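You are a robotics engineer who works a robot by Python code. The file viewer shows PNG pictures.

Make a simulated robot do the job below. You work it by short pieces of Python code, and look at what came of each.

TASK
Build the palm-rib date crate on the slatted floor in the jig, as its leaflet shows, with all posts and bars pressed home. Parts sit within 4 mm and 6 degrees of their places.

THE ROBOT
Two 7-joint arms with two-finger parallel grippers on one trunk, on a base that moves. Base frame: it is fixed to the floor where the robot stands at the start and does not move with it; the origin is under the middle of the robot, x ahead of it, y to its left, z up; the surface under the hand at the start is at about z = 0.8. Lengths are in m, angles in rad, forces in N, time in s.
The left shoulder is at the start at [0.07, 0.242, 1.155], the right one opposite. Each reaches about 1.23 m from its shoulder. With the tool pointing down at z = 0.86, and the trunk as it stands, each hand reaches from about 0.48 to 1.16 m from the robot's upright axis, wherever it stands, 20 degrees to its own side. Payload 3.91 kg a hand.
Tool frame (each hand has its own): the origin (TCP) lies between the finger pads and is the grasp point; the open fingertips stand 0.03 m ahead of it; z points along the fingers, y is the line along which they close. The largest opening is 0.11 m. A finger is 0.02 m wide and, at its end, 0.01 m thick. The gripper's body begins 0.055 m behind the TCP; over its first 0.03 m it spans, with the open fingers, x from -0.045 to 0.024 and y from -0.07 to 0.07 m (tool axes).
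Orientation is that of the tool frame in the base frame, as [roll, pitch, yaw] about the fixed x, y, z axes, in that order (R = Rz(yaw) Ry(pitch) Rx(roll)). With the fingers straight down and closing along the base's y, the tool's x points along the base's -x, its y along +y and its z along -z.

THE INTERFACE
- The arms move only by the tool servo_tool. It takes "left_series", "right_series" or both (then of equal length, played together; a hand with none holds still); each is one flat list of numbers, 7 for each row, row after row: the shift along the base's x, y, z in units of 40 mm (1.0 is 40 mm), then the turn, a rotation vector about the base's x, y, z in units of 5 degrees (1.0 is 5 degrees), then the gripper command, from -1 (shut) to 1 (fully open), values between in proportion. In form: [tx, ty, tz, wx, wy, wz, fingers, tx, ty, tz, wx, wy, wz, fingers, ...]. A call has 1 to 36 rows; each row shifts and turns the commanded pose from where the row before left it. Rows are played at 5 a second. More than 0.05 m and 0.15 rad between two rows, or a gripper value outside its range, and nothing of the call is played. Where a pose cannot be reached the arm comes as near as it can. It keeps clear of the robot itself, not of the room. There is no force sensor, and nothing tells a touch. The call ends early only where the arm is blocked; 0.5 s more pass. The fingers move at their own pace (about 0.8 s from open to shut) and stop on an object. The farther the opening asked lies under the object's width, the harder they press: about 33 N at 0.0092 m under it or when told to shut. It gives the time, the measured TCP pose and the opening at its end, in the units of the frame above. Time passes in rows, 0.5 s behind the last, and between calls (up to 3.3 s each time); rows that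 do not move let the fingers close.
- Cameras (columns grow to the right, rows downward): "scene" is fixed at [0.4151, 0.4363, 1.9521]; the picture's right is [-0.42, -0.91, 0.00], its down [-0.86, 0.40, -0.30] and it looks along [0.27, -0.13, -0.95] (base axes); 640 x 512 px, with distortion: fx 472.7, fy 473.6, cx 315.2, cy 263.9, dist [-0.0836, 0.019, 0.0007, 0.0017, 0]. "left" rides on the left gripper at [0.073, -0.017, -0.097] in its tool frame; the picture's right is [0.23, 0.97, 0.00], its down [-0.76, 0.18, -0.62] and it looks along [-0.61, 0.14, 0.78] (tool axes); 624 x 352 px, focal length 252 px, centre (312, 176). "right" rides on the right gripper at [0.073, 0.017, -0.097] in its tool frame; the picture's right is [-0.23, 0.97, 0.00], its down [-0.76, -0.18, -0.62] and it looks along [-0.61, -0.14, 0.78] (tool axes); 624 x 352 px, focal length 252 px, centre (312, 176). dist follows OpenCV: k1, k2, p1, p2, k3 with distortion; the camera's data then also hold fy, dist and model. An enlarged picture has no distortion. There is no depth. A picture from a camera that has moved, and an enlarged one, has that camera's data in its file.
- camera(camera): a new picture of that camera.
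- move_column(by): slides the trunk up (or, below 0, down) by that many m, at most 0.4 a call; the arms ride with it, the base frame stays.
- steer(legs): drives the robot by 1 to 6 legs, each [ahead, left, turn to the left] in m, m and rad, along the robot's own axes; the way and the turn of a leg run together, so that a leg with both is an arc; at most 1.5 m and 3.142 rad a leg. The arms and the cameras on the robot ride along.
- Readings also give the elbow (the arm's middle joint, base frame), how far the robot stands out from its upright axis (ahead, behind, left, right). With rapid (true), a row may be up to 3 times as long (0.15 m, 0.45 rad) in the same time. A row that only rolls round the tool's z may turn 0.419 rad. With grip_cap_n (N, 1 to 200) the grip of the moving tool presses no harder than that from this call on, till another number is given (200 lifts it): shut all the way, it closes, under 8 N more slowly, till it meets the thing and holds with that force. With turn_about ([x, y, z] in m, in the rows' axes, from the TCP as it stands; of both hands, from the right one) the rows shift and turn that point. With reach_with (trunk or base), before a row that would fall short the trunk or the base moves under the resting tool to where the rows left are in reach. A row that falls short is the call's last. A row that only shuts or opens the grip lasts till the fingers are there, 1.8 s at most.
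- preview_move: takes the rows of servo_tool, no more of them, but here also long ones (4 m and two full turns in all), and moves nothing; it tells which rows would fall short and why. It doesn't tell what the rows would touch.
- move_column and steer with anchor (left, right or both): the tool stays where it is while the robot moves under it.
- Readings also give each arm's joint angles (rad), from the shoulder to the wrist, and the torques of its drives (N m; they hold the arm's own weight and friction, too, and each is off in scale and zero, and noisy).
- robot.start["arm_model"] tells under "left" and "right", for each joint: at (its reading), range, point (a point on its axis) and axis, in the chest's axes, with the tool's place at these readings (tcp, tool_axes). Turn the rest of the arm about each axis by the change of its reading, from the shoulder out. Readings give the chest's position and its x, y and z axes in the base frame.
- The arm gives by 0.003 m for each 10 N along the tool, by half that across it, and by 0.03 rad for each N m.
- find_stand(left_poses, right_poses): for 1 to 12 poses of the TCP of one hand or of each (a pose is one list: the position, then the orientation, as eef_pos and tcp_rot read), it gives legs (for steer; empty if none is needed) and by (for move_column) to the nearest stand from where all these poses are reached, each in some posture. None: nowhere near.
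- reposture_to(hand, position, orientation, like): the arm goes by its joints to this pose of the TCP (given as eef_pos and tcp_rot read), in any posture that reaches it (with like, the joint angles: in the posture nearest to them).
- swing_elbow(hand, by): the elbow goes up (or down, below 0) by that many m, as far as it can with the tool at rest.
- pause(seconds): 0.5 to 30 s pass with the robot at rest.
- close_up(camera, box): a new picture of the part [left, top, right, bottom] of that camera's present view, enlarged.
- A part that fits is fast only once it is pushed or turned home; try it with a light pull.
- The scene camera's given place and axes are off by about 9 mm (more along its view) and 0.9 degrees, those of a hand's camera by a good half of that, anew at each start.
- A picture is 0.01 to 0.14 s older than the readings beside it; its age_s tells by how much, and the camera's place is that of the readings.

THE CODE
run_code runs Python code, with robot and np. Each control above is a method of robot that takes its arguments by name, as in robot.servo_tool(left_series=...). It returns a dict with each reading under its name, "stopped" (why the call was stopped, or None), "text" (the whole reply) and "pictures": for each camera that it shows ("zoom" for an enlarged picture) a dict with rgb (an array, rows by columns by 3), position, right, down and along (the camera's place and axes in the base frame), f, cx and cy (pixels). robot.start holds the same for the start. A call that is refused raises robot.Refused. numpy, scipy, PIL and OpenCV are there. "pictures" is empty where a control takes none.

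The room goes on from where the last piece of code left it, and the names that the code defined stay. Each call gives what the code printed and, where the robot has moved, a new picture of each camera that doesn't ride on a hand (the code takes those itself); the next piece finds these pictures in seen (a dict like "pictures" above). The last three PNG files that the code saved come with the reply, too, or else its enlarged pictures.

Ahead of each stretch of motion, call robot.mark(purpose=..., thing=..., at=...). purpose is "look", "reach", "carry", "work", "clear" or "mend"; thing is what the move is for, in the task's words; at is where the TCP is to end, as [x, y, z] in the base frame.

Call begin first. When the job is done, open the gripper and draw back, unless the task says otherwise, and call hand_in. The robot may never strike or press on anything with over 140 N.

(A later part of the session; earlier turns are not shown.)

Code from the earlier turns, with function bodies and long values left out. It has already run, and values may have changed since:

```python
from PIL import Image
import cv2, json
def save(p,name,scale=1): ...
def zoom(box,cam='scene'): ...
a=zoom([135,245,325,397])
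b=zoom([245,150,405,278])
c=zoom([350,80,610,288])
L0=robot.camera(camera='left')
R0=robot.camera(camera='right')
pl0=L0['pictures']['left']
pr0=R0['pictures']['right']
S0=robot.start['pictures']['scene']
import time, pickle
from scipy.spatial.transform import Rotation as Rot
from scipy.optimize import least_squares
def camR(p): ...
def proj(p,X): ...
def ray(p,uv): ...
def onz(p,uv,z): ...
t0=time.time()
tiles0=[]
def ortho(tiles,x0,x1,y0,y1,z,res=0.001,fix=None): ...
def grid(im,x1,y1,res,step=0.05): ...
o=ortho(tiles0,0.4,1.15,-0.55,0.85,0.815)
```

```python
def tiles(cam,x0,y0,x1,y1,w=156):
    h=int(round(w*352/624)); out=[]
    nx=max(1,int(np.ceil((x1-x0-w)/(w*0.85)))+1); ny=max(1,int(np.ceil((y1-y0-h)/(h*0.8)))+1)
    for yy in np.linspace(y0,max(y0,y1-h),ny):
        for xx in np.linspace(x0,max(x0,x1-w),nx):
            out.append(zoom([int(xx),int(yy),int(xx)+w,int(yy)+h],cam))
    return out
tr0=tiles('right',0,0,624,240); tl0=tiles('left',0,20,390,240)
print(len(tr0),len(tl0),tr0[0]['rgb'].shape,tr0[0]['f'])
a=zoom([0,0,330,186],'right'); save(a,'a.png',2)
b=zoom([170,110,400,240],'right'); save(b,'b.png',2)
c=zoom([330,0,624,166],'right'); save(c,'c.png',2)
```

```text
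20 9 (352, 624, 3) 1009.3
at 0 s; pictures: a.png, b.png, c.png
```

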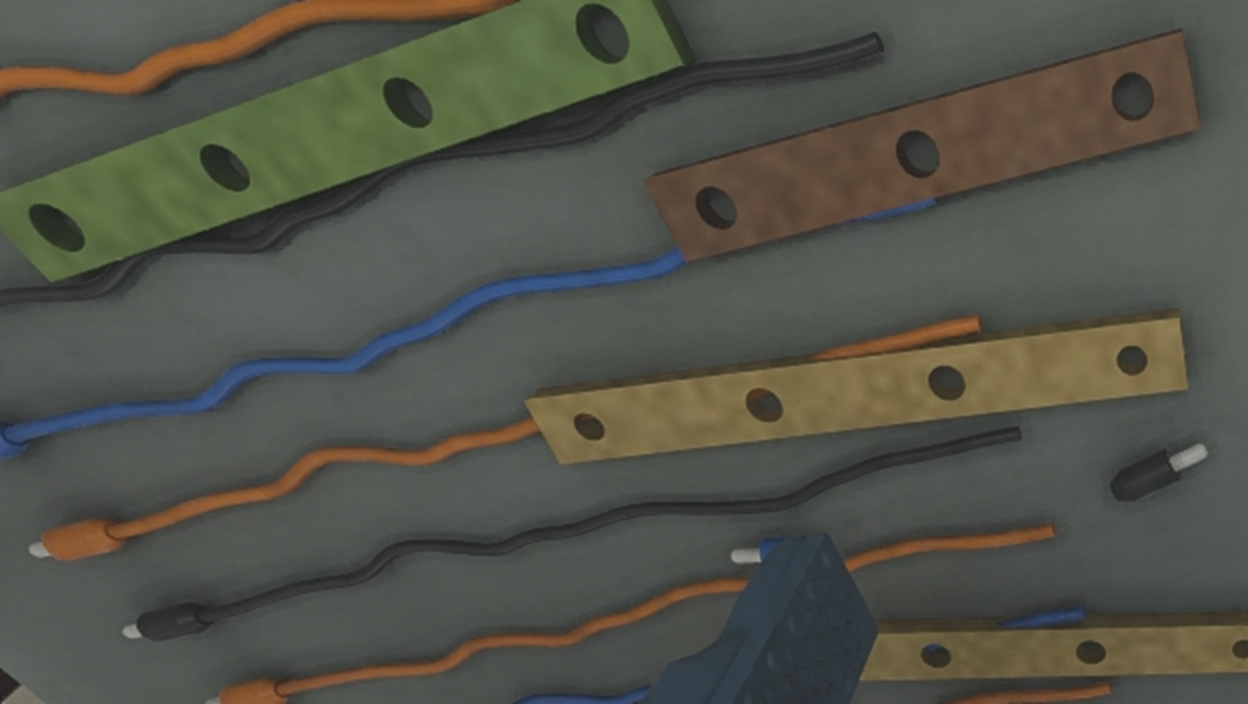

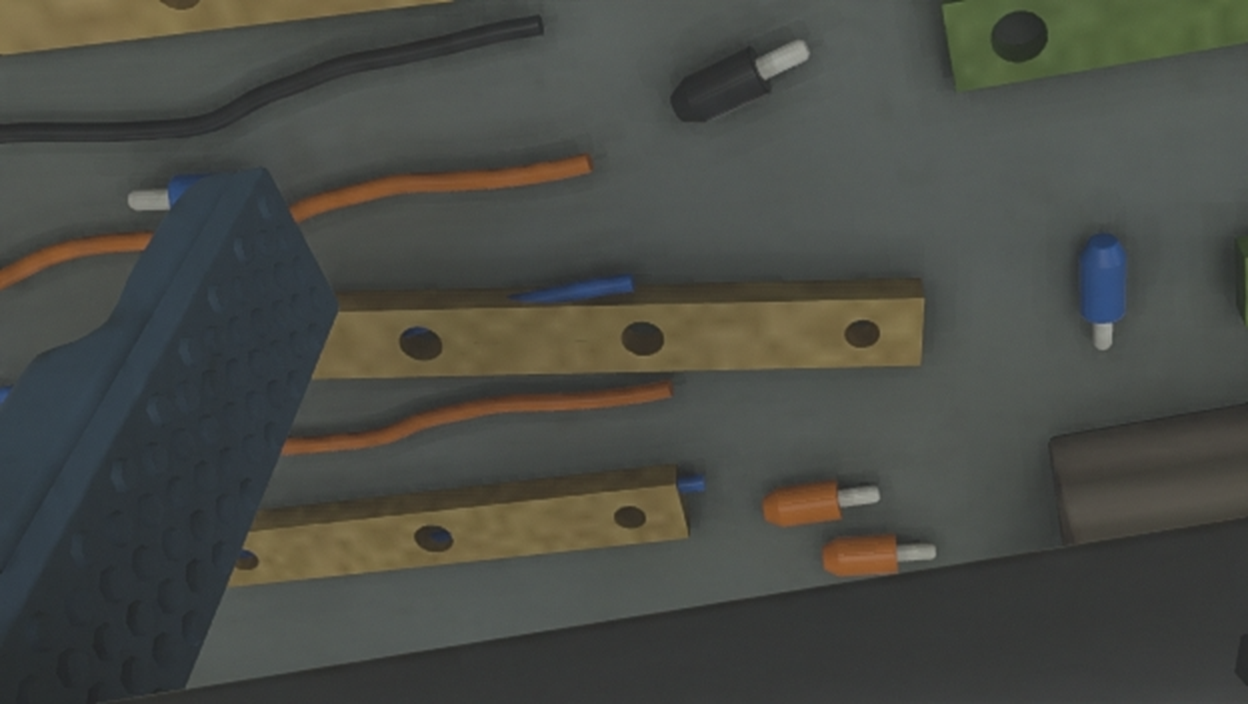

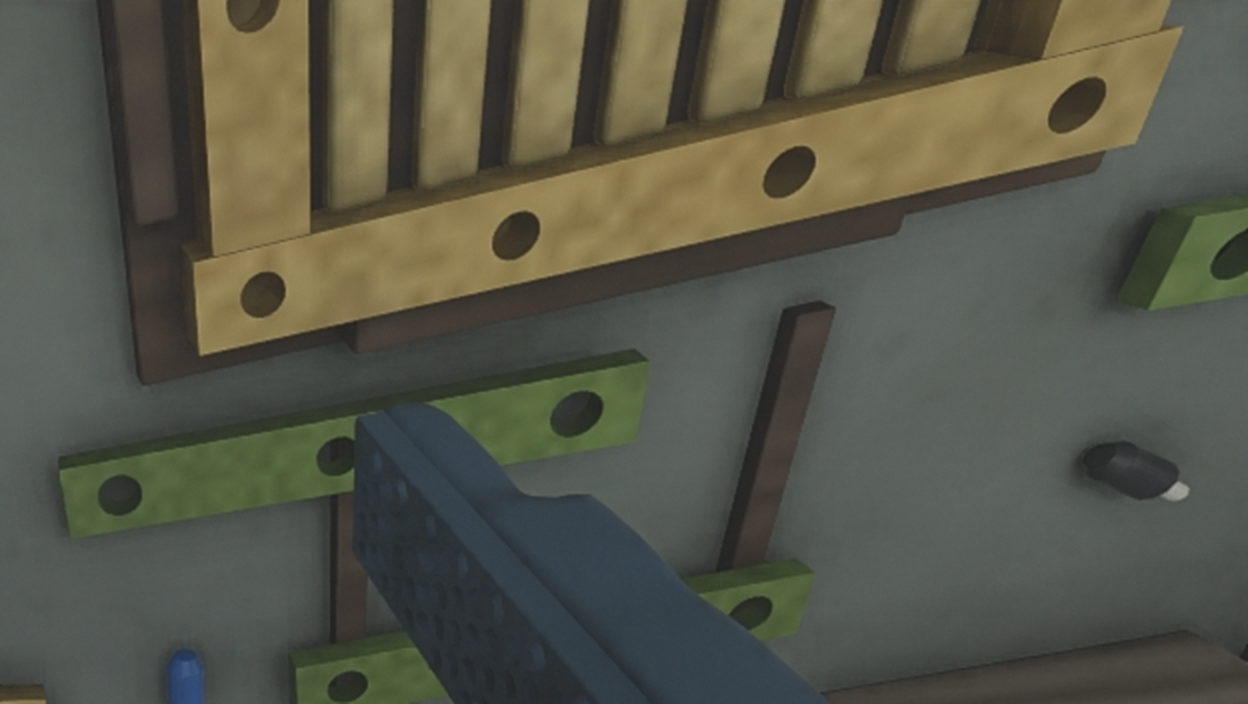

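```python
from scipy.ndimage import map_coordinates, gaussian_filter
def best_tile(tl,X):
    bm=-1e9;bt=None
    for t in tl:
        if (np.array(X)-t['position'])@t['along']<=0: continue
        u,v=proj(t,X)[0]; h,w=t['rgb'].shape[:2]
        m=min(u,w-1-u,v,h-1-v)/t['f']
        if m>bm: bm,bt=m,t
    return bt,bm
def sample(t,P,sig=0.7):
    key='_sm'
    if key not in t: t[key]=gaussian_filter(np.asarray(t['rgb']).astype(np.float32),(sig,sig,0))
    uv=proj(t,P.reshape(-1,3))
    o=np.stack([map_coordinates(t[key][...,k],[uv[:,1]-0.5,uv[:,0]-0.5],order=1,mode='nearest') for k in range(3)],1)
    return o.reshape(P.shape[:-1]+(3,))
def patch(t,c,half=0.02,n=120):
    s=np.linspace(half,-half,n); A,B=np.meshgrid(s,s,indexing='ij')
    P=np.stack([c[0]+A,c[1]+B,np.full(A.shape,c[2])],-1)
    return sample(t,P)
def fit_circle(pts,w=None):
    A=np.c_[2*pts,np.ones(len(pts))]; b=(pts**2).sum(1)
    s=np.linalg.lstsq(A,b,rcond=None)[0]; c=s[:2]; r=np.sqrt(s[2]+c@c)
    res=least_squares(lambda q:np.hypot(*(pts-q[:2]).T)-q[2],[c[0],c[1],r],loss='cauchy',f_scale=0.00015)
    return res.x[:2],res.x[2],res.fun
def find_hole(t,c,r0=0.007,search=0.012,rr=0.0018):
    c=np.array(c,float); ang=np.linspace(0,2*np.pi,48,endpoint=False); D=np.c_[np.cos(ang),np.sin(ang),0*ang]
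    lum=lambda o:o[...,0]*0.55+o[...,1]*0.45
    if search>0:
        g=np.arange(-search,search+1e-9,0.0007); A,B=np.meshgrid(g,g,indexing='ij')
        C=np.stack([c[0]+A.ravel(),c[1]+B.ravel(),np.full(A.size,c[2])],1)
        o=lum(sample(t,C[:,None]+D[None,::2]*(r0+0.002))); i=lum(sample(t,C[:,None]+D[None,::2]*(r0-0.002)))
        sc=np.sort(o-i,1)[:,2:14].mean(1); c=C[sc.argmax()]
    r=r0
    for it in range(3):
        rs=np.linspace(r-rr,r+rr,49)
        v=lum(sample(t,c[None,None]+D[:,None]*rs[None,:,None])); gr=np.gradient(gaussian_filter(v,(0,1.2)),axis=1)
        k=gr[:,1:-1].argmax(1)+1; ii=np.arange(len(k)); a,b,d=gr[ii,k-1],gr[ii,k],gr[ii,k+1]
        off=np.clip(0.5*(a-d)/(a-2*b+d-1e-9),-1,1); re=rs[k]+off*(rs[1]-rs[0])
        pts=c[:2]+D[:,:2]*re[:,None]
        cc,r,f=fit_circle(pts); c=np.r_[cc,c[2]]; r=float(np.clip(r,r0-0.002,r0+0.002))
    return c,r,float(np.percentile(np.abs(f),75)),float(np.median(b))
def show_holes(items,name,cols=10,n=110):
    ims=[]
    for (lab,t,c,r) in items:
        im=np.clip(patch(t,c,0.014,n)*1.3,0,255).astype(np.uint8).copy()
        cv2.circle(im,(int((n-1)/2*16),int((n-1)/2*16)),int(r/0.028*(n-1)*16),(255,0,0),1,cv2.LINE_AA,4)
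        cv2.putText(im,lab,(2,11),0,0.38,(255,255,255),1); ims.append(im)
    while len(ims)%cols: ims.append(np.zeros_like(ims[0]))
    Image.fromarray(np.vstack([np.hstack(ims[i:i+cols]) for i in range(0,len(ims),cols)])).save(name)
# rough hole pixels in mosaic (col,row)
rough={'F':[(483,394),(558,395),(634,396),(709,397),(482,471),(707,474),(481,548),(556,549),(631,550),(706,551)],
'BL':[(168,407),(168,482),(167,558)],'YSL':[(390,407),(393,482),(396,558)],
'GLL':[(181,321),(255,326),(330,331),(404,336)],'GSF':[(524,229),(600,230),(677,231)],'GSN':[(604,331),(679,334),(753,337)],
'BR':[(806,477),(882,477),(957,478)],'GLR':[(964,533),(1038,531),(1112,530),(1185,528)],
'YLN':[(830,391),(904,400),None,(1050,417)],'YLF':[(817,242),(889,258),None,None],'YSR':[(919,177),(994,184),None]}
H0={}; items=[]
for k,v in rough.items():
    for i,q in enumerate(v):
        if q is None: continue
        c=[1.15-q[1]*0.001,0.85-q[0]*0.001,0.815]
        t,m=best_tile(tiles0,c); cc,r,e,g=find_hole(t,c,0.007,0.003)
        H0[k,i]=(t,cc,r); items.append(('%s%d %.1f'%(k,i,r*2000),t,cc,r)); print(k,i,cc.round(4),round(r*2000,1),round(e*1000,2))
show_holes(items,'a.png')
```

```text
F 0 [0.7557 0.367  0.815 ] 13.8 0.09
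F 1 [0.7548 0.2923 0.815 ] 13.9 0.06
F 2 [0.7539 0.2165 0.815 ] 13.9 0.08
F 3 [0.753  0.1418 0.815 ] 13.9 0.08
F 4 [0.6785 0.368  0.815 ] 14.1 0.09
F 5 [0.6757 0.1431 0.815 ] 14.1 0.1
F 6 [0.6016 0.3691 0.815 ] 13.8 0.07
F 7 [0.6007 0.2945 0.815 ] 13.8 0.06
F 8 [0.5998 0.219  0.815 ] 13.9 0.08
F 9 [0.5988 0.1444 0.815 ] 13.8 0.07
BL 0 [0.7428 0.6818 0.815 ] 13.9 0.1
BL 1 [0.6673 0.6824 0.815 ] 14.6 0.09
BL 2 [0.592  0.6831 0.815 ] 13.8 0.07
YSL 0 [0.7431 0.4604 0.815 ] 12.0 0.09
YSL 1 [0.6676 0.457  0.815 ] 14.5 0.11
YSL 2 [0.5924 0.4538 0.815 ] 12.0 0.08
GLL 0 [0.8287 0.6688 0.815 ] 16.1 0.11
GLL 1 [0.8238 0.5951 0.815 ] 14.7 0.09
GLL 2 [0.8191 0.5202 0.815 ] 14.7 0.1
GLL 3 [0.8144 0.4464 0.815 ] 16.1 0.09
GSF 0 [0.9208 0.3261 0.815 ] 16.2 0.1
GSF 1 [0.92   0.2499 0.815 ] 14.9 0.1
GSF 2 [0.919  0.1738 0.815 ] 16.2 0.11
GSN 0 [0.8181 0.2457 0.815 ] 16.2 0.15
GSN 1 [0.8159 0.1711 0.815 ] 14.6 0.2
GSN 2 [0.8132 0.0976 0.815 ] 15.8 0.22
BR 0 [0.6737 0.0439 0.815 ] 14.0 0.12
BR 1 [ 0.6726 -0.0313  0.815 ] 14.7 0.12
BR 2 [ 0.6717 -0.1067  0.815 ] 13.9 0.1
GLR 0 [ 0.617  -0.1139  0.815 ] 16.0 0.07
GLR 1 [ 0.6186 -0.1872  0.815 ] 14.6 0.11
GLR 2 [ 0.6204 -0.2617  0.815 ] 14.6 0.11
GLR 3 [ 0.622  -0.3347  0.815 ] 16.0 0.14
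YLN 0 [0.759  0.0195 0.815 ] 11.9 0.32
YLN 1 [ 0.7504 -0.0533  0.815 ] 14.4 0.11
YLN 3 [ 0.733  -0.1999  0.815 ] 11.8 0.08
YLF 0 [0.9082 0.033  0.815 ] 11.9 0.07
YLF 1 [ 0.8924 -0.0388  0.815 ] 14.5 0.1
YSR 0 [ 0.9726 -0.0688  0.815 ] 12.1 0.1
YSR 1 [ 0.9655 -0.1441  0.815 ] 14.7 0.1
at 0 s; pictures: a.png
```

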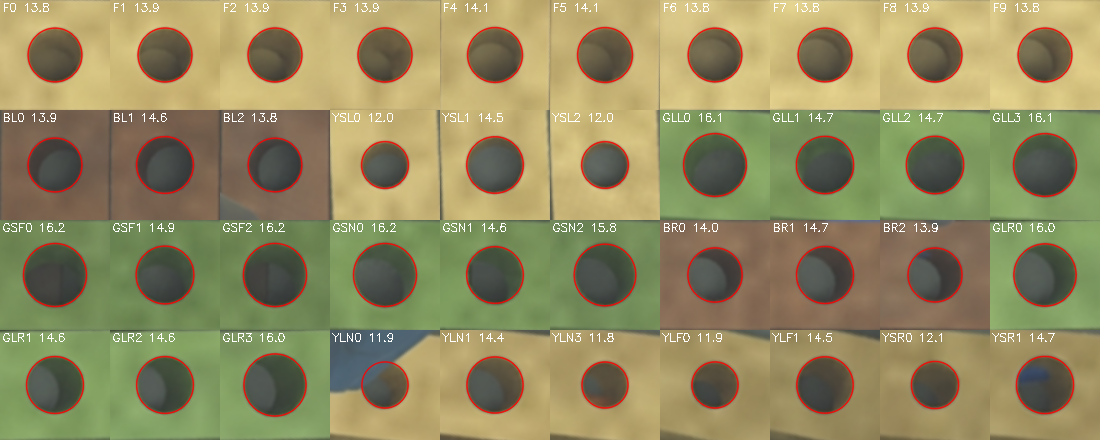

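```python
pxR={('F',0):(1167,48),('F',1):(1032,80),('F',2):(902,110),('F',3):(783,139),('BR',0):(598,50),('BR',1):(485,80),('BR',2):(378,109),('GLR',0):(318,17),('GLR',1):(215,54),('GLR',2):(119,88),('GLR',3):(29,120),('YLN',0):(599,190),('YLN',1):(500,202),('YLN',2):(404,214),('YLN',3):(311,226),('YLF',0):(657,343),('YLF',1):(577,345),('YLF',2):(495,346),('YSR',0):(572,411),('YSR',1):(499,419),('GSN',0):(931,194),('GSN',2):(716,233),('GSF',0):(1016,288),('GSF',2):(823,323)}
pxL={('F',6):(260,162),('F',7):(151,140),('F',8):(34,114),('F',4):(279,251),('F',1):(207,307),('F',2):(116,291),('F',3):(21,274),('YSL',2):(386,169),('YSL',0):(404,322),('BL',2):(666,227),('BL',1):(643,299),('BL',0):(625,359),('GLL',3):(390,376),('GLL',2):(461,390),('GLL',1):(531,404),('GLL',0):(596,417),('GSN',2):(18,313),('GSN',1):(99,331)}
items=[];HR0={};HL0={}
for px,p,tl,H in((pxR,pr0,tr0,HR0),(pxL,pl0,tl0,HL0)):
    for k,q in px.items():
        c=onz(p,np.array(q)/2,0.815)[0]; t,m=best_tile(tl,c); cc,r,e,g=find_hole(t,c,0.007,0.003)
        H[k]=(t,cc,r); items.append(('%s%d %.1f'%(k[0],k[1],r*2000),t,cc,r)); print(k,cc.round(4),round(r*2000,1),round(e*1000,2),(cc-H0[k][1]).round(4) if k in H0 else '')
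show_holes(items,'a.png')
def drawfing(t,side,op,sc=2):
    off=np.array([0.073,-0.017 if side=='left' else 0.017,-0.097])
    return None
for side,box in(('right',[150,80,500,277]),('left',[130,80,480,277])):
    z=zoom(box,side); save(z,side+'.png',2); globals()['fz_'+side]=z
for i in range(3):
    r=robot.camera(camera='right'); print(r.keys(), r['pictures']['right']['position'])
```

```text
('F', 0) [0.7312 0.389  0.815 ] 14.0 0.07 [-0.0245  0.022   0.    ]
('F', 1) [0.7312 0.3133 0.815 ] 14.0 0.06 [-0.0236  0.0211  0.    ]
('F', 2) [0.7312 0.2364 0.815 ] 14.0 0.05 [-0.0227  0.0199  0.    ]
('F', 3) [0.7312 0.1603 0.815 ] 14.1 0.05 [-0.0218  0.0185  0.    ]
('BR', 0) [0.6538 0.0528 0.815 ] 13.6 0.06 [-0.0199  0.0088  0.    ]
('BR', 1) [ 0.6536 -0.021   0.815 ] 14.3 0.06 [-0.019   0.0103  0.    ]
('BR', 2) [ 0.6534 -0.095   0.815 ] 13.6 0.07 [-0.0183  0.0116  0.    ]
('GLR', 0) [ 0.6    -0.1034  0.815 ] 15.7 0.08 [-0.017   0.0106  0.    ]
('GLR', 1) [ 0.6023 -0.1756  0.815 ] 14.4 0.07 [-0.0163  0.0116  0.    ]
('GLR', 2) [ 0.6047 -0.249   0.815 ] 14.3 0.08 [-0.0157  0.0127  0.    ]
('GLR', 3) [ 0.6071 -0.3215  0.815 ] 15.7 0.05 [-0.0149  0.0132  0.    ]
('YLN', 0) [0.7372 0.0304 0.815 ] 11.5 0.07 [-0.0218  0.0109  0.    ]
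('YLN', 1) [ 0.7297 -0.0411  0.815 ] 14.1 0.07 [-0.0207  0.0122  0.    ]
('YLN', 2) [ 0.722  -0.1139  0.815 ] 14.2 0.07 
('YLN', 3) [ 0.7144 -0.1858  0.815 ] 11.6 0.06 [-0.0186  0.0142  0.    ]
('YLF', 0) [0.8822 0.0461 0.815 ] 11.5 0.07 [-0.026   0.0131  0.    ]
('YLF', 1) [ 0.8679 -0.0244  0.815 ] 14.1 0.09 [-0.0245  0.0144  0.    ]
('YLF', 2) [ 0.8534 -0.096   0.815 ] 14.1 0.08 
('YSR', 0) [ 0.9461 -0.0523  0.815 ] 11.7 0.11 [-0.0266  0.0165  0.    ]
('YSR', 1) [ 0.9403 -0.1263  0.815 ] 14.3 0.1 [-0.0252  0.0178  0.    ]
('GSN', 0) [0.7947 0.2624 0.815 ] 16.6 0.22 [-0.0235  0.0167  0.    ]
('GSN', 2) [0.7892 0.1082 0.815 ] 15.7 0.18 [-0.0239  0.0106  0.    ]
('GSF', 0) [0.8934 0.3386 0.815 ] 15.8 0.26 [-0.0274  0.0125  0.    ]
('GSF', 2) [0.8938 0.1883 0.815 ] 15.9 0.09 [-0.0252  0.0145  0.    ]
('F', 6) [0.586  0.3616 0.815 ] 14.0 0.08 [-0.0156 -0.0075  0.    ]
('F', 7) [0.5858 0.2846 0.815 ] 14.0 0.08 [-0.0149 -0.01    0.    ]
('F', 8) [0.5856 0.2065 0.815 ] 14.1 0.09 [-0.0141 -0.0125  0.    ]
('F', 4) [0.6646 0.3615 0.815 ] 14.1 0.16 [-0.0139 -0.0065  0.    ]
('F', 1) [0.7433 0.2847 0.815 ] 13.9 0.13 [-0.0115 -0.0076  0.    ]
('F', 2) [0.7432 0.2067 0.815 ] 13.9 0.14 [-0.0107 -0.0097  0.    ]
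('F', 3) [0.743  0.1298 0.815 ] 14.0 0.14 [-0.01   -0.0119  0.    ]
('YSL', 2) [0.5685 0.4581 0.815 ] 11.8 0.07 [-0.0239  0.0044  0.    ]
('YSL', 0) [0.7171 0.4664 0.815 ] 11.5 0.1 [-0.026  0.006  0.   ]
('BL', 2) [0.5658 0.6864 0.815 ] 13.6 0.11 [-0.0262  0.0033  0.    ]
('BL', 1) [0.6403 0.6861 0.815 ] 14.3 0.1 [-0.0271  0.0038  0.    ]
('BL', 0) [0.7145 0.6858 0.815 ] 13.4 0.1 [-0.0283  0.004   0.    ]
('GLL', 3) [0.793  0.4496 0.815 ] 15.8 0.12 [-0.0214  0.0032  0.    ]
('GLL', 2) [0.797  0.5237 0.815 ] 14.3 0.14 [-0.022   0.0035  0.    ]
('GLL', 1) [0.801  0.5988 0.815 ] 14.3 0.13 [-0.0229  0.0037  0.    ]
('GLL', 0) [0.8049 0.6728 0.815 ] 15.8 0.11 [-0.0238  0.0041  0.    ]
('GSN', 2) [0.79   0.1066 0.815 ] 14.6 0.72 [-0.0231  0.009   0.    ]
('GSN', 1) [0.7969 0.1736 0.815 ] 13.7 0.6 [-0.019   0.0025  0.    ]
dict_keys(['stopped', 'text', 'taken', 'pictures']) [0.6104 0.0787 1.1691]
dict_keys(['stopped', 'text', 'taken', 'pictures']) [0.6104 0.0787 1.1691]
dict_keys(['stopped', 'text', 'taken', 'pictures']) [0.6104 0.0787 1.1691]
at 0 s; pictures: a.png, right.png, left.png
```

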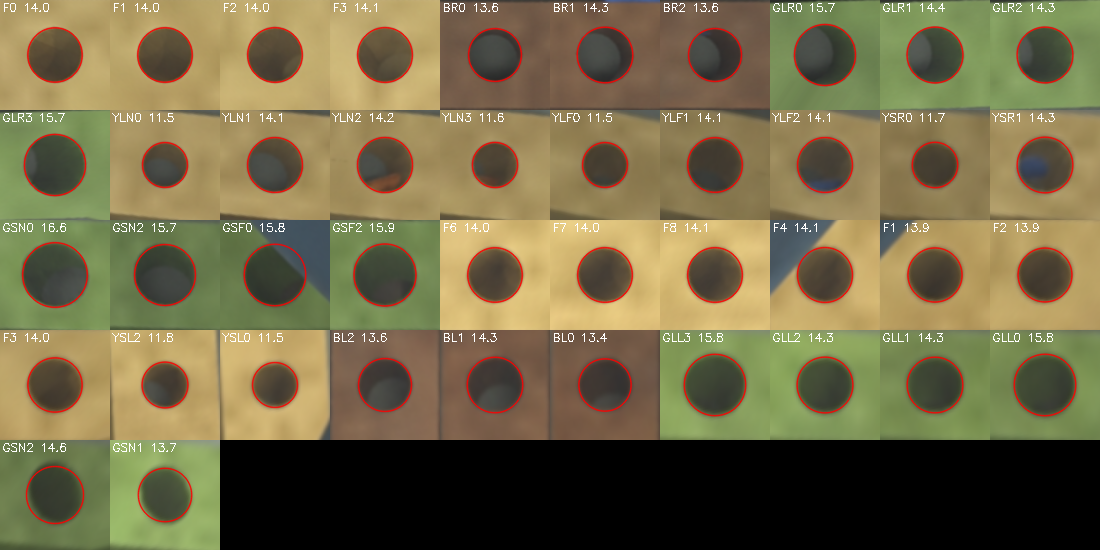

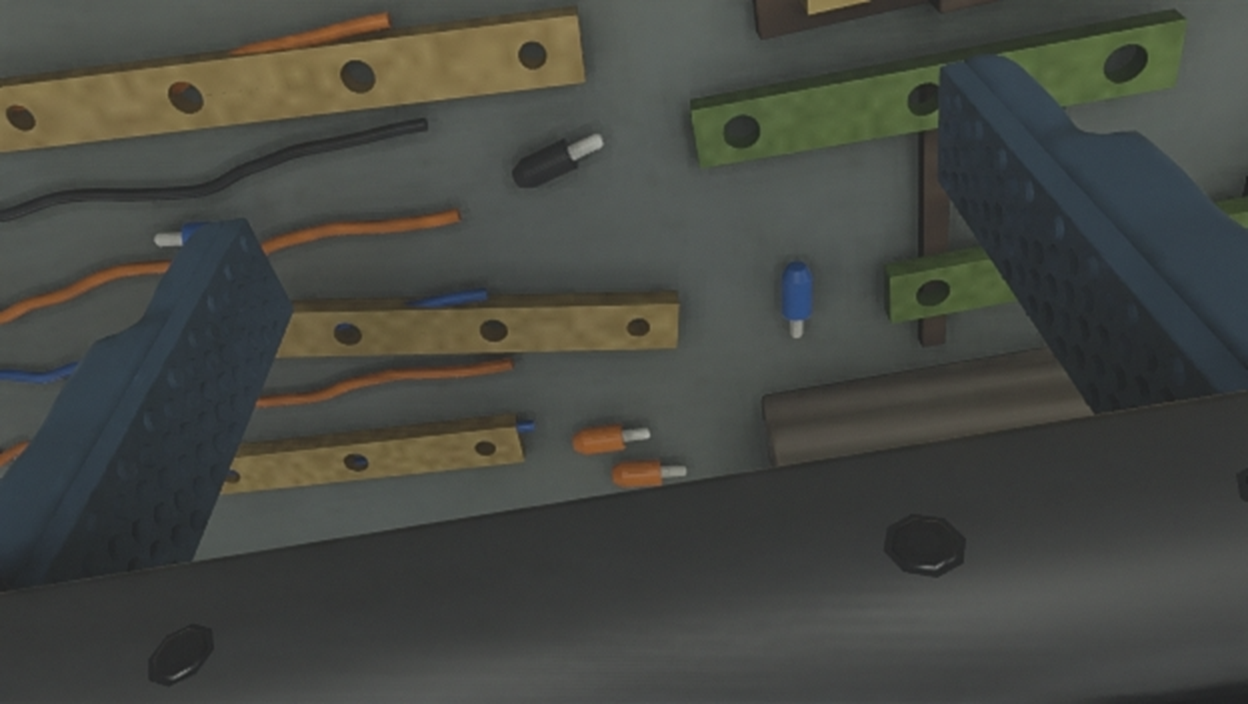

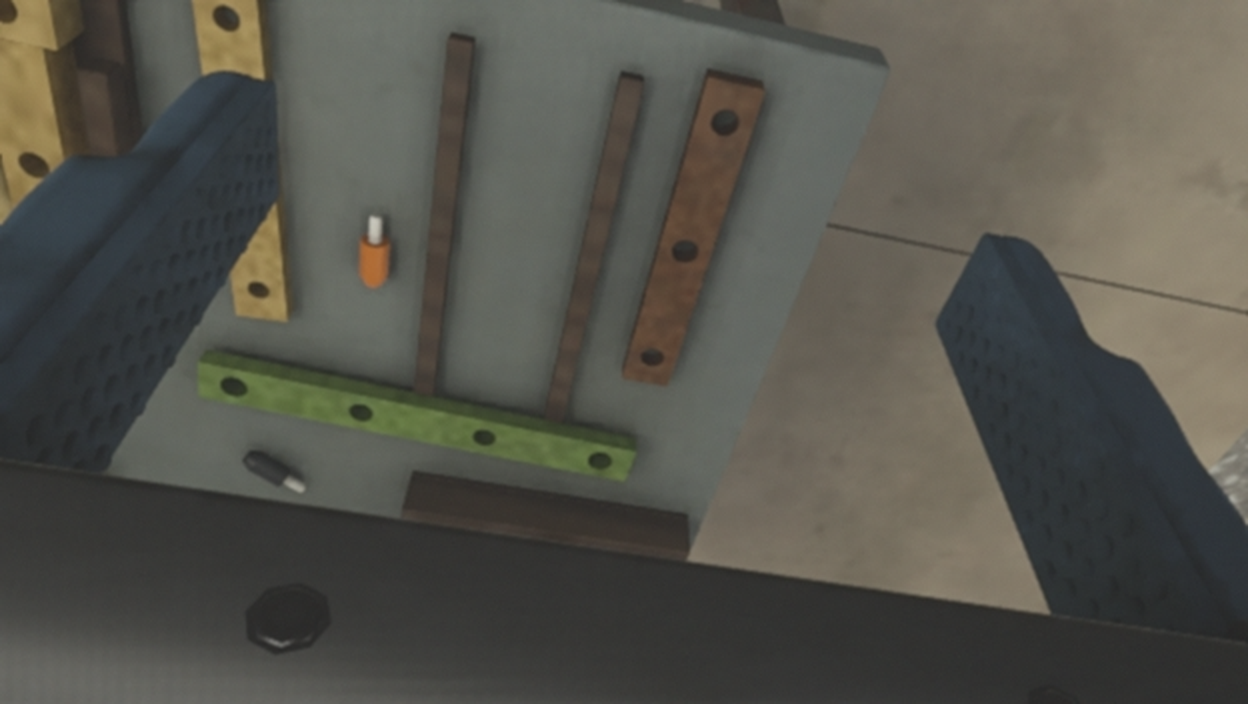

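```python
def dirpx(p,d): return proj(p,p['position']+d)[0]
cor={'right':[(246,220),(293,302),(941,67),(939,178)],'left':[(275,80),(277,203),(987,234),(937,321)]}
FZ={}; rows=[]
for side,p in(('right',pr0),('left',pl0)):
    ims=[]
    for i,q in enumerate(cor[side]):
        d=ray(globals()['fz_'+side],np.array(q)/2)[0]; u,v=dirpx(p,d)
        z=zoom([int(u)-52,int(v)-29,int(u)+52,int(v)+30],side); FZ[side,i]=z
        uu,vv=dirpx(z,d); x0,y0=int(uu)-40,int(vv)-40
        im=np.asarray(z['rgb'])[y0:y0+80,x0:x0+80].astype(float); im=np.clip(im*2.0,0,255).astype(np.uint8)
        im=cv2.resize(im,None,fx=4,fy=4,interpolation=cv2.INTER_CUBIC); z['o']=(x0,y0)
        cv2.drawMarker(im,(160,160),(255,0,0),cv2.MARKER_CROSS,6,1); ims.append(im)
    rows.append(np.hstack(ims))
Image.fromarray(np.vstack(rows)).save('a.png')
```

```text
at 0 s; pictures: a.png
```

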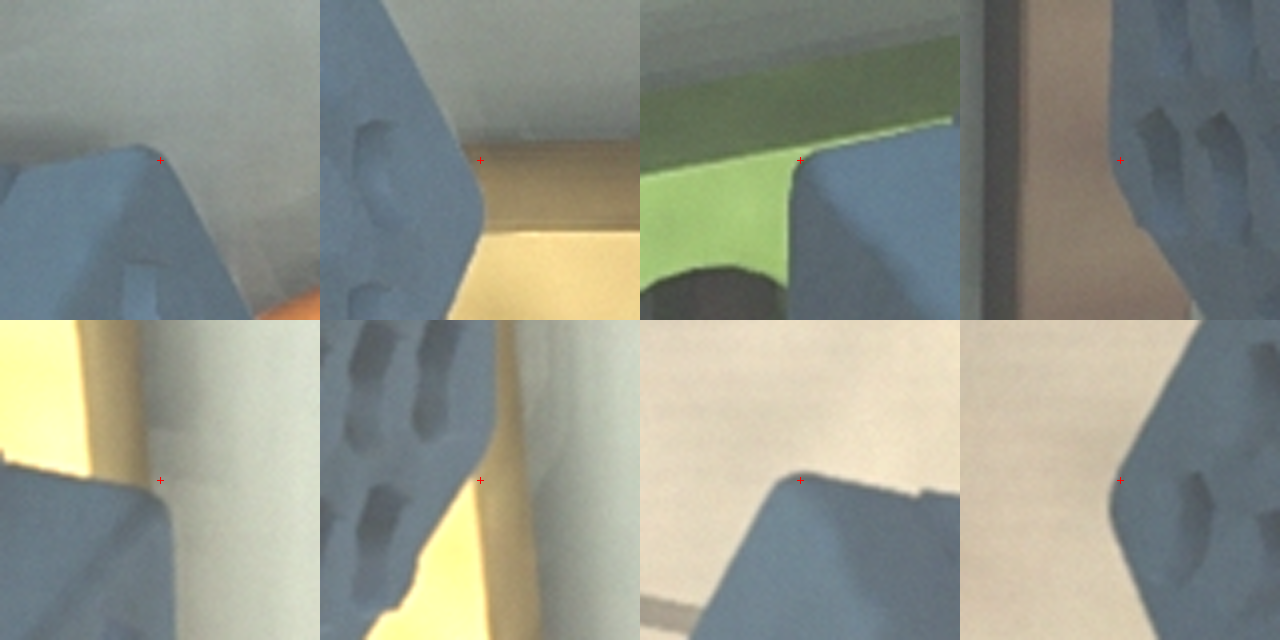

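```python
cpx={('right',0):(150,138),('right',1):(170,208),('right',2):(150,158),('right',3):(150,170),('left',0):(172,175),('left',1):(177,120),('left',2):(145,145),('left',3):(145,182)}
def camdir(t,X):  # unit dir in camera frame
    d=(np.array(X)-t['position'])@camR(t); return d/np.linalg.norm(d)
FING=[]
for (side,i),q in cpx.items():
    z=FZ[side,i]; uv=np.array(z['o'])+np.array(q)/4
    d=np.r_[(uv-[z['cx'],z['cy']])/z['f'],1]; d/=np.linalg.norm(d)
    FING.append((side,(1 if i%2==0 else -1),(-1 if i<2 else 1),0.11,d))
def nominal(side,phi=np.radians(13.15),tilt=np.radians(38.5)):
    s=1 if side=='right' else -1
    rad=np.array([np.cos(phi),s*np.sin(phi),0]); along=-rad*np.sin(tilt)+np.array([0,0,np.cos(tilt)])
    right=np.array([-s*np.sin(phi),np.cos(phi),0]); down=np.cross(along,right)
    return np.array([0.073,s*0.017,-0.097]),np.array([right,down,along]).T
NOM={s:nominal(s) for s in('left','right')}
print(NOM['right'][1].T.round(3))
SHOTS={}; OBS=[]
def add_shot(name,cam,p): SHOTS[name]=dict(cam=cam,pos=np.array(p['position'],float),R=camR(p))
def add_obs(name,key,t,X,sig): OBS.append((name,key,camdir(t,X),sig))
add_shot('S','scene',S0); add_shot('R0','right',pr0); add_shot('L0','left',pl0)
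for k,(t,c,r) in H0.items():
    if k!=('YLN',0): add_obs('S',k,t,c,0.00012 if k[0]!='GSN' else 0.0003)
for k,(t,c,r) in HR0.items():
    if k!=('GSF',0): add_obs('R0',k,t,c,0.0003 if k[0]!='GSN' else 0.0006)
for k,(t,c,r) in HL0.items():
    if k[0]!='GSN': add_obs('L0',k,t,c,0.0003)
CAL={'scene':np.zeros(6),'left':np.zeros(6),'right':np.zeros(6)}; PTS={}; SH={}; FG=np.array([0.01,0.03,0.0])
def cam_pose(cam,pos,R,cal=None,sh=None):
    c=(cal or CAL)[cam]; R2=R@Rot.from_rotvec(c[3:]).as_matrix(); p2=pos+R@c[:3]
    if sh is not None:
        Q=Rot.from_rotvec(sh[3:]).as_matrix(); piv=pos+R@(NOM[cam][1].T@(-NOM[cam][0]))
        R2=Q@R2; p2=piv+Q@(p2-piv)+sh[:3]
    return p2,R2
def fix(t,cam,sh=None):
    p,R=cam_pose(cam,np.array(t['position'],float),camR(t),None,sh); o=dict(t); o.update(position=p,right=R[:,0],down=R[:,1],along=R[:,2]); return o
def triang(rays):
    A=np.zeros((3,3));b=np.zeros(3)
    for p,d in rays: M=np.eye(3)-np.outer(d,d); A+=M; b+=M@p
    return np.linalg.solve(A,b)
def tang(d):
    a=np.cross(d,[0,1,0]); a/=np.linalg.norm(a); return np.array([a,np.cross(d,a)])
SIG_P,SIG_R=0.0005,0.0015
EXTRA=[]
def BA(verbose=True):
    global CAL,PTS,SH,FG
    from collections import defaultdict
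    by=defaultdict(list)
    for o in OBS: by[o[1]].append(o)
    keys=[k for k,v in by.items() if len(set(o[0] for o in v))>=2]; ki={k:i for i,k in enumerate(keys)}
    hs=[n for n,s in SHOTS.items() if s['cam']!='scene']; hi={n:i for i,n in enumerate(hs)}
    P0=[]
    for k in keys:
        rs=[]
        for o in by[k]:
            s=SHOTS[o[0]]; p,R=cam_pose(s['cam'],s['pos'],s['R']); rs.append((p,R@o[2]))
        P0.append(PTS.get(k,triang(rs)))
    G={}
    for n in SHOTS:
        oo=[o for o in OBS if o[0]==n and o[1] in ki]
        if oo: G[n]=(np.array([ki[o[1]] for o in oo]),np.array([tang(o[2])/o[3] for o in oo]),oo)
    x0=np.r_[CAL['scene'],CAL['left'],CAL['right'],FG,np.ravel([SH.get(n,np.zeros(6)) for n in hs]),np.ravel(P0)]
    def un(x): return {'scene':x[:6],'left':x[6:12],'right':x[12:18]},x[18:21],x[21:21+6*len(hs)].reshape(-1,6),x[21+6*len(hs):].reshape(-1,3)
    def f(x,parts=False):
        cal,fg,sh,P=un(x); out=[]; pr={}
        for n,(idx,T,oo) in G.items():
            s=SHOTS[n]; p,R=cam_pose(s['cam'],s['pos'],s['R'],cal,sh[hi[n]] if n in hi else None)
            d=(P[idx]-p)@R; d/=np.linalg.norm(d,axis=1)[:,None]; e=np.einsum('nij,nj->ni',T,d); out.append(e.ravel()); pr[n]=e
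        ff=[]
        for side,sx,sy,op,d in FING:
            p,R=cam_pose(side,*NOM[side],cal); v=(np.array([sx*fg[0],sy*(op/2+fg[2]),fg[1]])-p)@R; ff.append(tang(d)@v/np.linalg.norm(v)/0.0015)
        out.append(np.ravel(ff)); pr['fing']=np.array(ff)
        out+= [cal['scene']/([0.007]*3+[0.011]*3),cal['left']/([0.003]*3+[0.006]*3),cal['right']/([0.003]*3+[0.006]*3),(fg-[0.01,0.03,0])/[0.001,0.001,0.0005],(sh/([SIG_P]*3+[SIG_R]*3)).ravel()]
        pts={k:P[i] for k,i in ki.items()}
        for e in EXTRA: out.append(np.atleast_1d(e(pts)))
        return pr if parts else np.concatenate(out)
    r=least_squares(f,x0,x_scale=0.001,loss='soft_l1',f_scale=2.5)
    cal,FG,sh,P=un(r.x); CAL=cal; PTS={k:P[i] for k,i in ki.items()}; SH={n:sh[i] for n,i in hi.items()}
    cov=np.linalg.inv(r.jac.T@r.jac); sd=np.sqrt(np.diag(cov)); global PSD; PSD={k:sd[21+6*len(hs):].reshape(-1,3)[i] for k,i in ki.items()}
    if verbose:
        pr=f(r.x,True); print('cost',round(r.cost,1),{n:round(float(np.sqrt((e**2).mean())),2) for n,e in pr.items()})
        for j,c in enumerate(('scene','left','right')): print(c,(CAL[c]*1000).round(1),'sd',(sd[6*j:6*j+6]*1000).round(1))
        print('FG',FG.round(4))
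def flat(keys,sig):
    def e(p):
        z=np.array([p[k][2] for k in keys if k in p]); return (z-z.mean())/sig if len(z) else []
    return e
EXTRA=[flat([('F',i) for i in range(10)],0.0002),flat([(b,i) for b in('BL','BR','YSL','GLR','YLN','YLF','YSR') for i in range(4)],0.0005)]
BA()
for k,v in PTS.items(): print(k,v.round(4),(PSD[k]*1000).round(1))
```

```text
[[-0.228  0.974  0.   ]
 [-0.762 -0.178 -0.623]
 [-0.606 -0.142  0.783]]
cost 6.3 {'S': 0.16, 'R0': 0.14, 'L0': 0.14, 'fing': 0.2}
scene [ -1.5  -0.6   1.4 -18.7   2.  -10.5] sd [2.3 2.3 1.6 2.2 2.  1.2]
left [ 1.8 -0.5  2.9 -4.1  0.5  0.7] sd [0.3 0.7 1.3 2.2 1.8 1.4]
right [-2.1  3.3  0.4  2.1  3.6  4.3] sd [0.3 0.7 1.3 2.3 1.8 1.4]
FG [0.0096 0.0299 0.0002]
('F', 0) [0.729  0.3762 0.8326] [1.  0.5 1.5]
('F', 1) [0.7287 0.3031 0.8326] [1.  0.5 1.5]
('F', 2) [0.7285 0.2291 0.8326] [1.  0.5 1.5]
('F', 3) [0.7282 0.1561 0.8326] [1.  0.5 1.5]
('F', 4) [0.6538 0.3764 0.8326] [0.9 0.4 1.5]
('F', 6) [0.5788 0.3766 0.8326] [0.8 0.4 1.5]
('F', 7) [0.5786 0.3036 0.8326] [0.8 0.4 1.5]
('F', 8) [0.5783 0.2296 0.8326] [0.8 0.5 1.5]
('BL', 0) [0.7197 0.6891 0.8105] [1.1 0.7 1.6]
('BL', 1) [0.6446 0.6893 0.8105] [1.1 0.7 1.6]
('BL', 2) [0.5695 0.6896 0.8105] [1.  0.7 1.6]
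('YSL', 0) [0.7219 0.4681 0.8105] [1.  0.5 1.6]
('YSL', 2) [0.572  0.46   0.8106] [0.9 0.5 1.5]
('GLL', 0) [0.802  0.6747 0.8194] [1.2 0.7 1.6]
('GLL', 1) [0.7977 0.6017 0.8196] [1.2 0.6 1.6]
('GLL', 2) [0.7936 0.5276 0.8196] [1.1 0.6 1.6]
('GLL', 3) [0.7897 0.4546 0.8194] [1.1 0.5 1.6]
('GSF', 2) [0.8943 0.1867 0.8195] [1.2 0.6 1.6]
('GSN', 0) [0.7927 0.2574 0.8262] [1.1 0.6 1.7]
('GSN', 2) [0.7938 0.1079 0.8122] [1.2 0.6 1.9]
('BR', 0) [0.6566 0.0519 0.8104] [0.9 0.6 1.6]
('BR', 1) [ 0.6562 -0.0231  0.8105] [1.  0.7 1.6]
('BR', 2) [ 0.6558 -0.0981  0.8105] [1.  0.8 1.6]
('GLR', 0) [ 0.6016 -0.1064  0.8105] [1.  0.8 1.6]
('GLR', 1) [ 0.6039 -0.1793  0.8105] [1.  1.  1.6]
('GLR', 2) [ 0.6062 -0.2534  0.8105] [1.  1.1 1.6]
('GLR', 3) [ 0.6085 -0.3261  0.8106] [1.1 1.3 1.6]
('YLN', 1) [ 0.7334 -0.0436  0.8106] [1.  0.8 1.6]
('YLN', 3) [ 0.7175 -0.1897  0.8105] [1.1 1.  1.6]
('YLF', 0) [0.8887 0.0448 0.8106] [1.2 0.7 1.6]
('YLF', 1) [ 0.8737 -0.0267  0.8106] [1.2 0.8 1.6]
('YSR', 0) [ 0.9529 -0.0551  0.8105] [1.4 0.9 1.6]
('YSR', 1) [ 0.9465 -0.1298  0.8105] [1.4 1.  1.6]
at 0 s; pictures: none, as the robot has not moved
```

```python
zp=zoom([92,215,198,300]); save(zp,'a.png',2)
zr=zoom([88,175,194,260]); save(zr,'b.png',2)
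zl=zoom([230,195,334,254],'left'); im=np.clip(np.asarray(zl['rgb'])*1.8,0,255).astype(np.uint8); save({'rgb':im},'c.png',2)
```

```text
at 0 s; pictures: a.png, b.png, c.png
```

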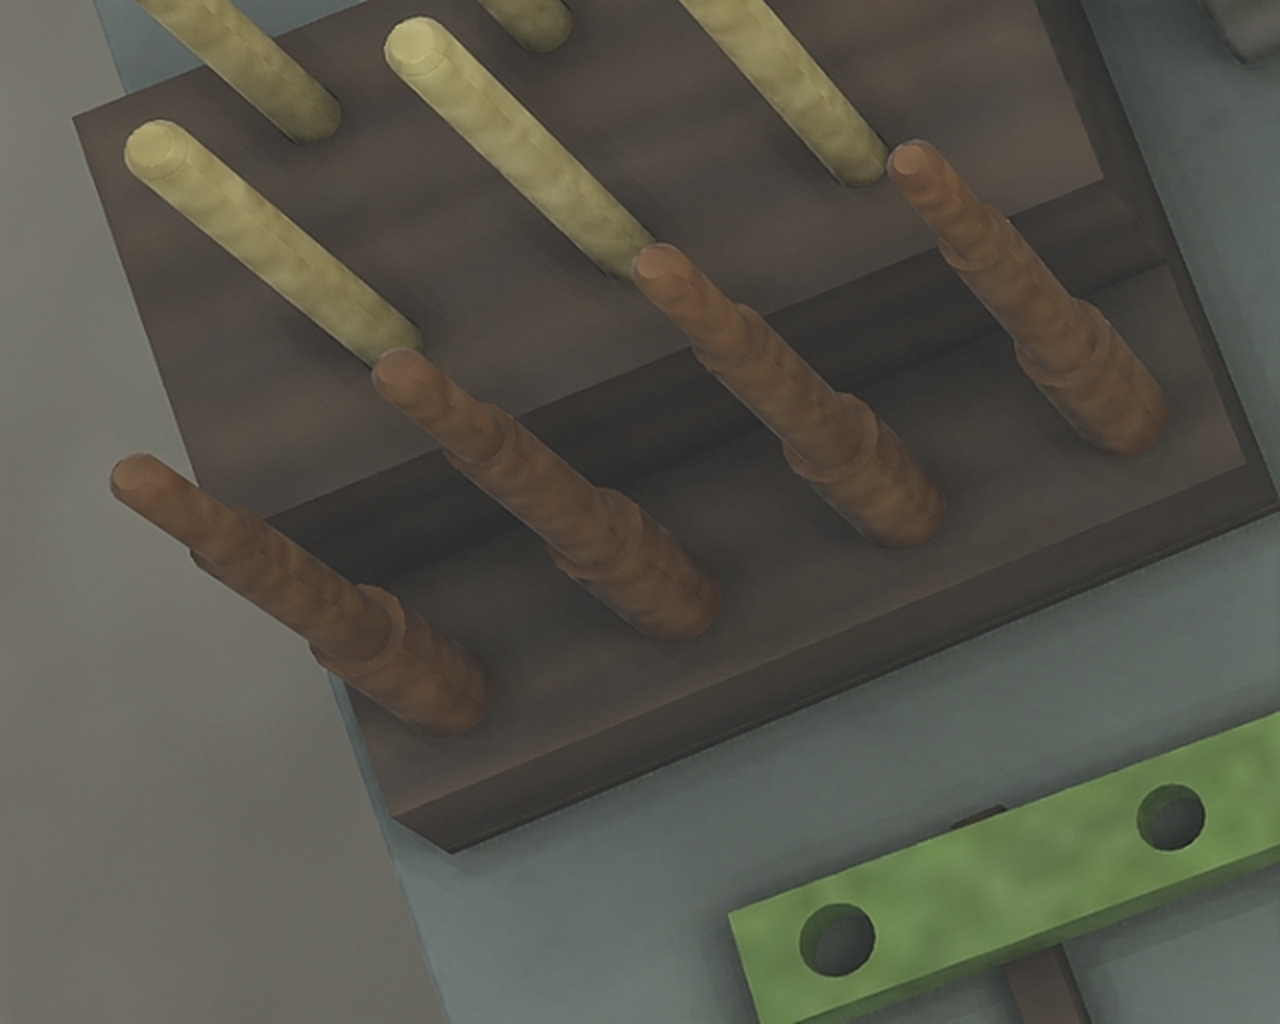

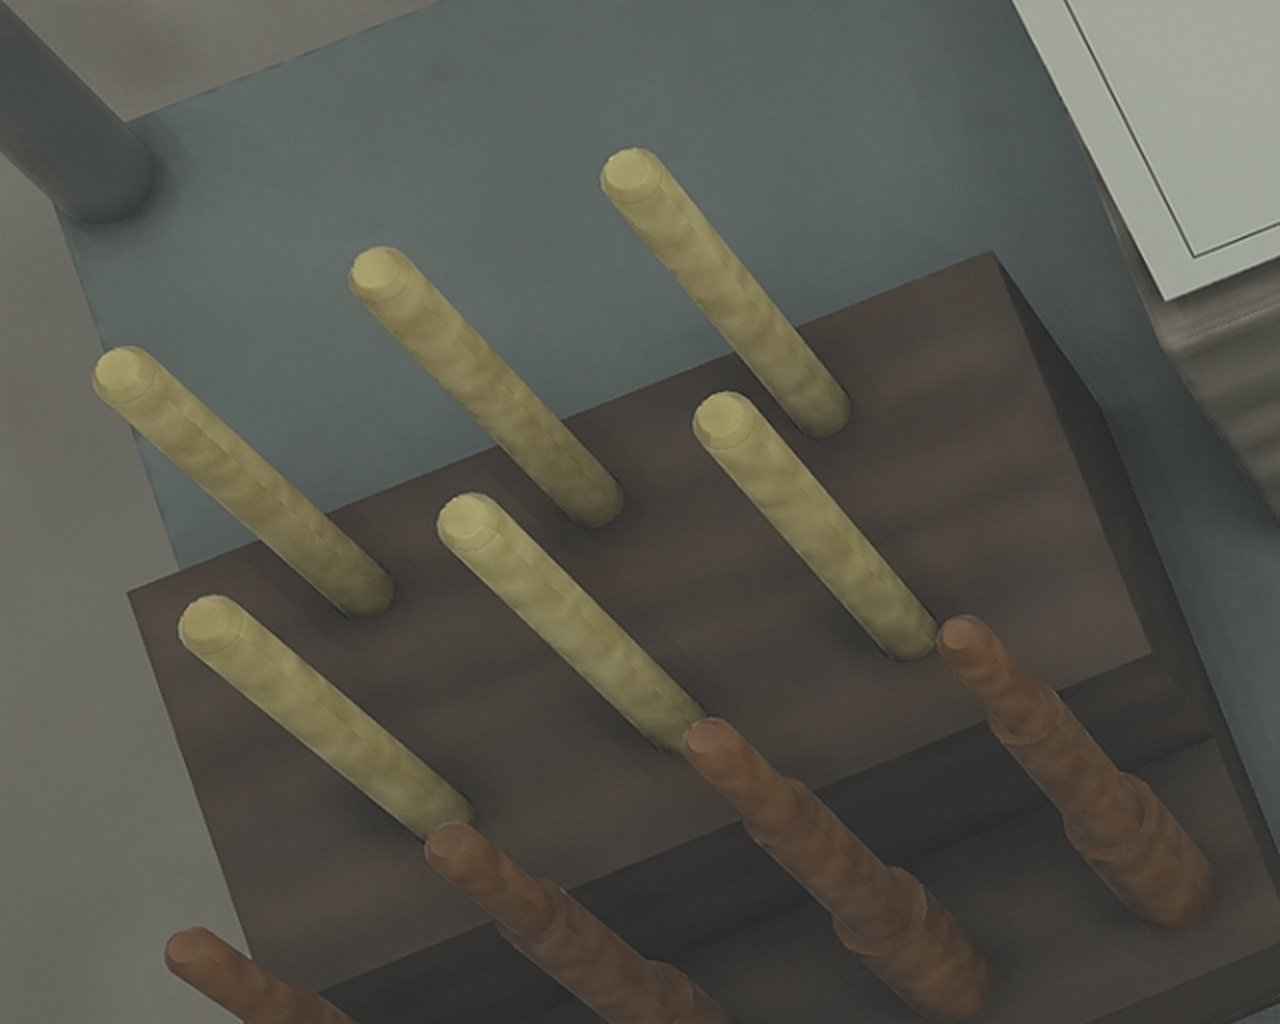

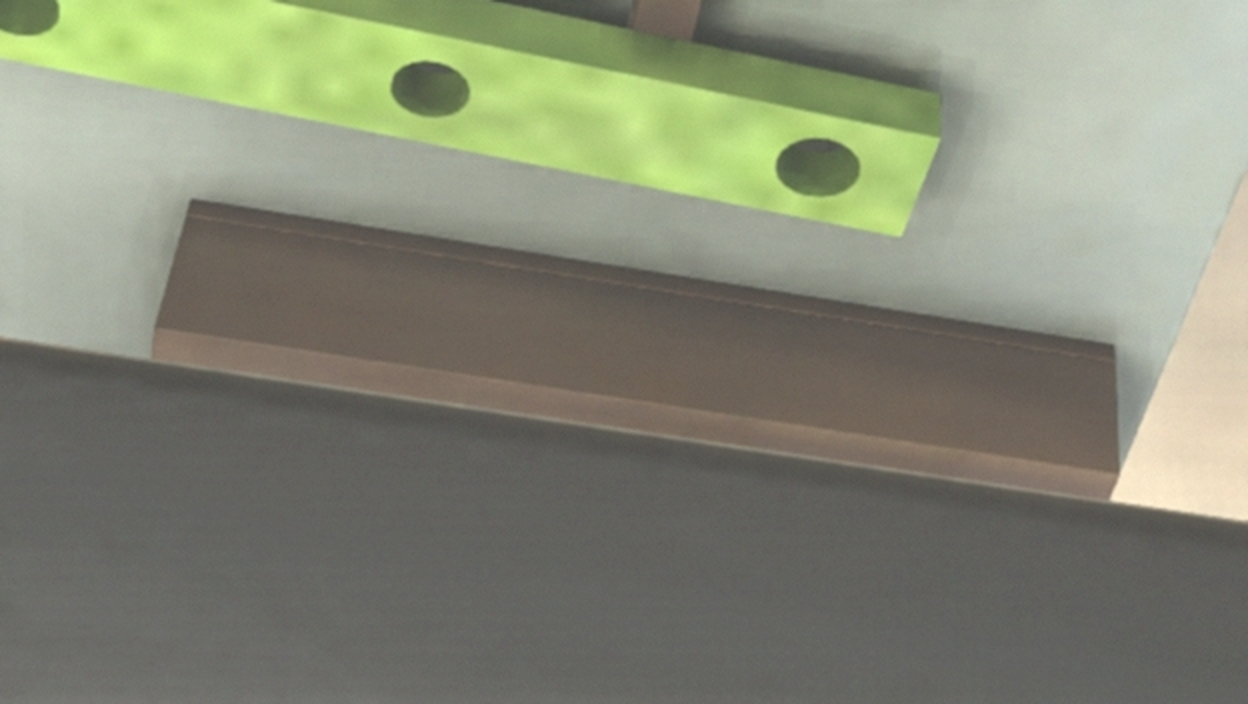

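```python
zpf=fix(zp,'scene'); zrf=fix(zr,'scene'); zlf=fix(zl,'left',SH['L0'])
def R_(t,q,s=2): return (t['position'],ray(t,np.array(q)/s)[0])
print('rack FL bottom',triang([R_(zpf,(452,853)),R_(zlf,(1114,345))]).round(4))
print('rack FL top',triang([R_(zpf,(392,818)),R_(zlf,(1119,473))]).round(4))
ft=triang([R_(zpf,(1245,465)),R_(zlf,(156,327))]); print('rack FR top',ft.round(4))
def height(t,q,xy,s=2):
    p,d=R_(t,q,s); k=((np.array(xy[:2])-p[:2])@d[:2])/(d[:2]@d[:2]); return p+k*d
zr1=ft[2]
b=onz(zpf,np.array((1168,263))/2,zr1)[0]; tp=height(zpf,(1104,177),b); print('step',b.round(4),tp.round(4)); zr2=tp[2]
for base,sh1,sh2,top in [((446,690),(357,627),(220,535),(131,476)),((674,598),(594,533),(478,433),(393,373)),((901,505),(831,436),(725,333),(655,265)),((1124,412),(1063,343),(972,236),(909,162))]:
    b=onz(zpf,np.array(base)/2,zr1)[0]; print('post',b.round(4),[height(zpf,q,b).round(4) for q in(sh1,sh2,top)])
for base,top in [((446,818),(205,623)),((682,724),(463,519)),((908,633),(719,417)),((365,588),(119,372)),((595,498),(374,271)),((823,408),(627,174))]:
    b=onz(zrf,np.array(base)/2,zr2)[0]; print('rod',b.round(4),height(zrf,top,b).round(4))
for nm,pos in [('rodfarL',[1.0,0.70,1.0]),('rodfarL_hi',[1.0,0.70,1.12]),('post',[0.885,0.72,0.96])]:
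    print(nm,robot.find_stand(left_poses=[pos+[np.pi,0,np.pi]])['text'])
```

```text
rack FL bottom [0.8614 0.7481 0.7985]
rack FL top [0.8609 0.748  0.832 ]
rack FR top [0.8599 0.5585 0.8323]
step [0.9097 0.5578 0.8323] [0.9098 0.5576 0.8847]
post [0.8827 0.7291 0.8323] [array([0.8828, 0.7288, 0.88  ]), array([0.8826, 0.7292, 0.9454]), array([0.8824, 0.7295, 0.9839])]
post [0.8821 0.6789 0.8323] [array([0.882 , 0.6789, 0.8799]), array([0.8824, 0.6783, 0.9443]), array([0.8818, 0.6795, 0.9838])]
post [0.8818 0.6283 0.8323] [array([0.8818, 0.6283, 0.88  ]), array([0.8817, 0.6284, 0.9451]), array([0.8817, 0.6284, 0.9843])]
post [0.8818 0.578  0.8323] [array([0.8817, 0.5784, 0.8788]), array([0.8816, 0.5785, 0.9435]), array([0.8816, 0.5786, 0.9842])]
rod [0.9351 0.7023 0.8847] [0.9348 0.7029 0.9985]
rod [0.9347 0.6516 0.8847] [0.9342 0.6526 0.9998]
rod [0.9344 0.6024 0.8847] [0.9344 0.6026 0.9993]
rod [0.9905 0.702  0.8847] [0.9902 0.7026 0.9982]
rod [0.99   0.6521 0.8847] [0.9898 0.6525 0.9989]
rod [0.9896 0.602  0.8847] [0.9895 0.6026 0.9986]
rodfarL legs: [[0.225, 0.075, 0.0]]
by: 0.0
rodfarL_hi legs: [[0.225, 0.075, 0.0]]
by: 0.0
post legs: [[0.15, 0.0, 0.0]]
by: 0.0
at 0 s; pictures: scene
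```

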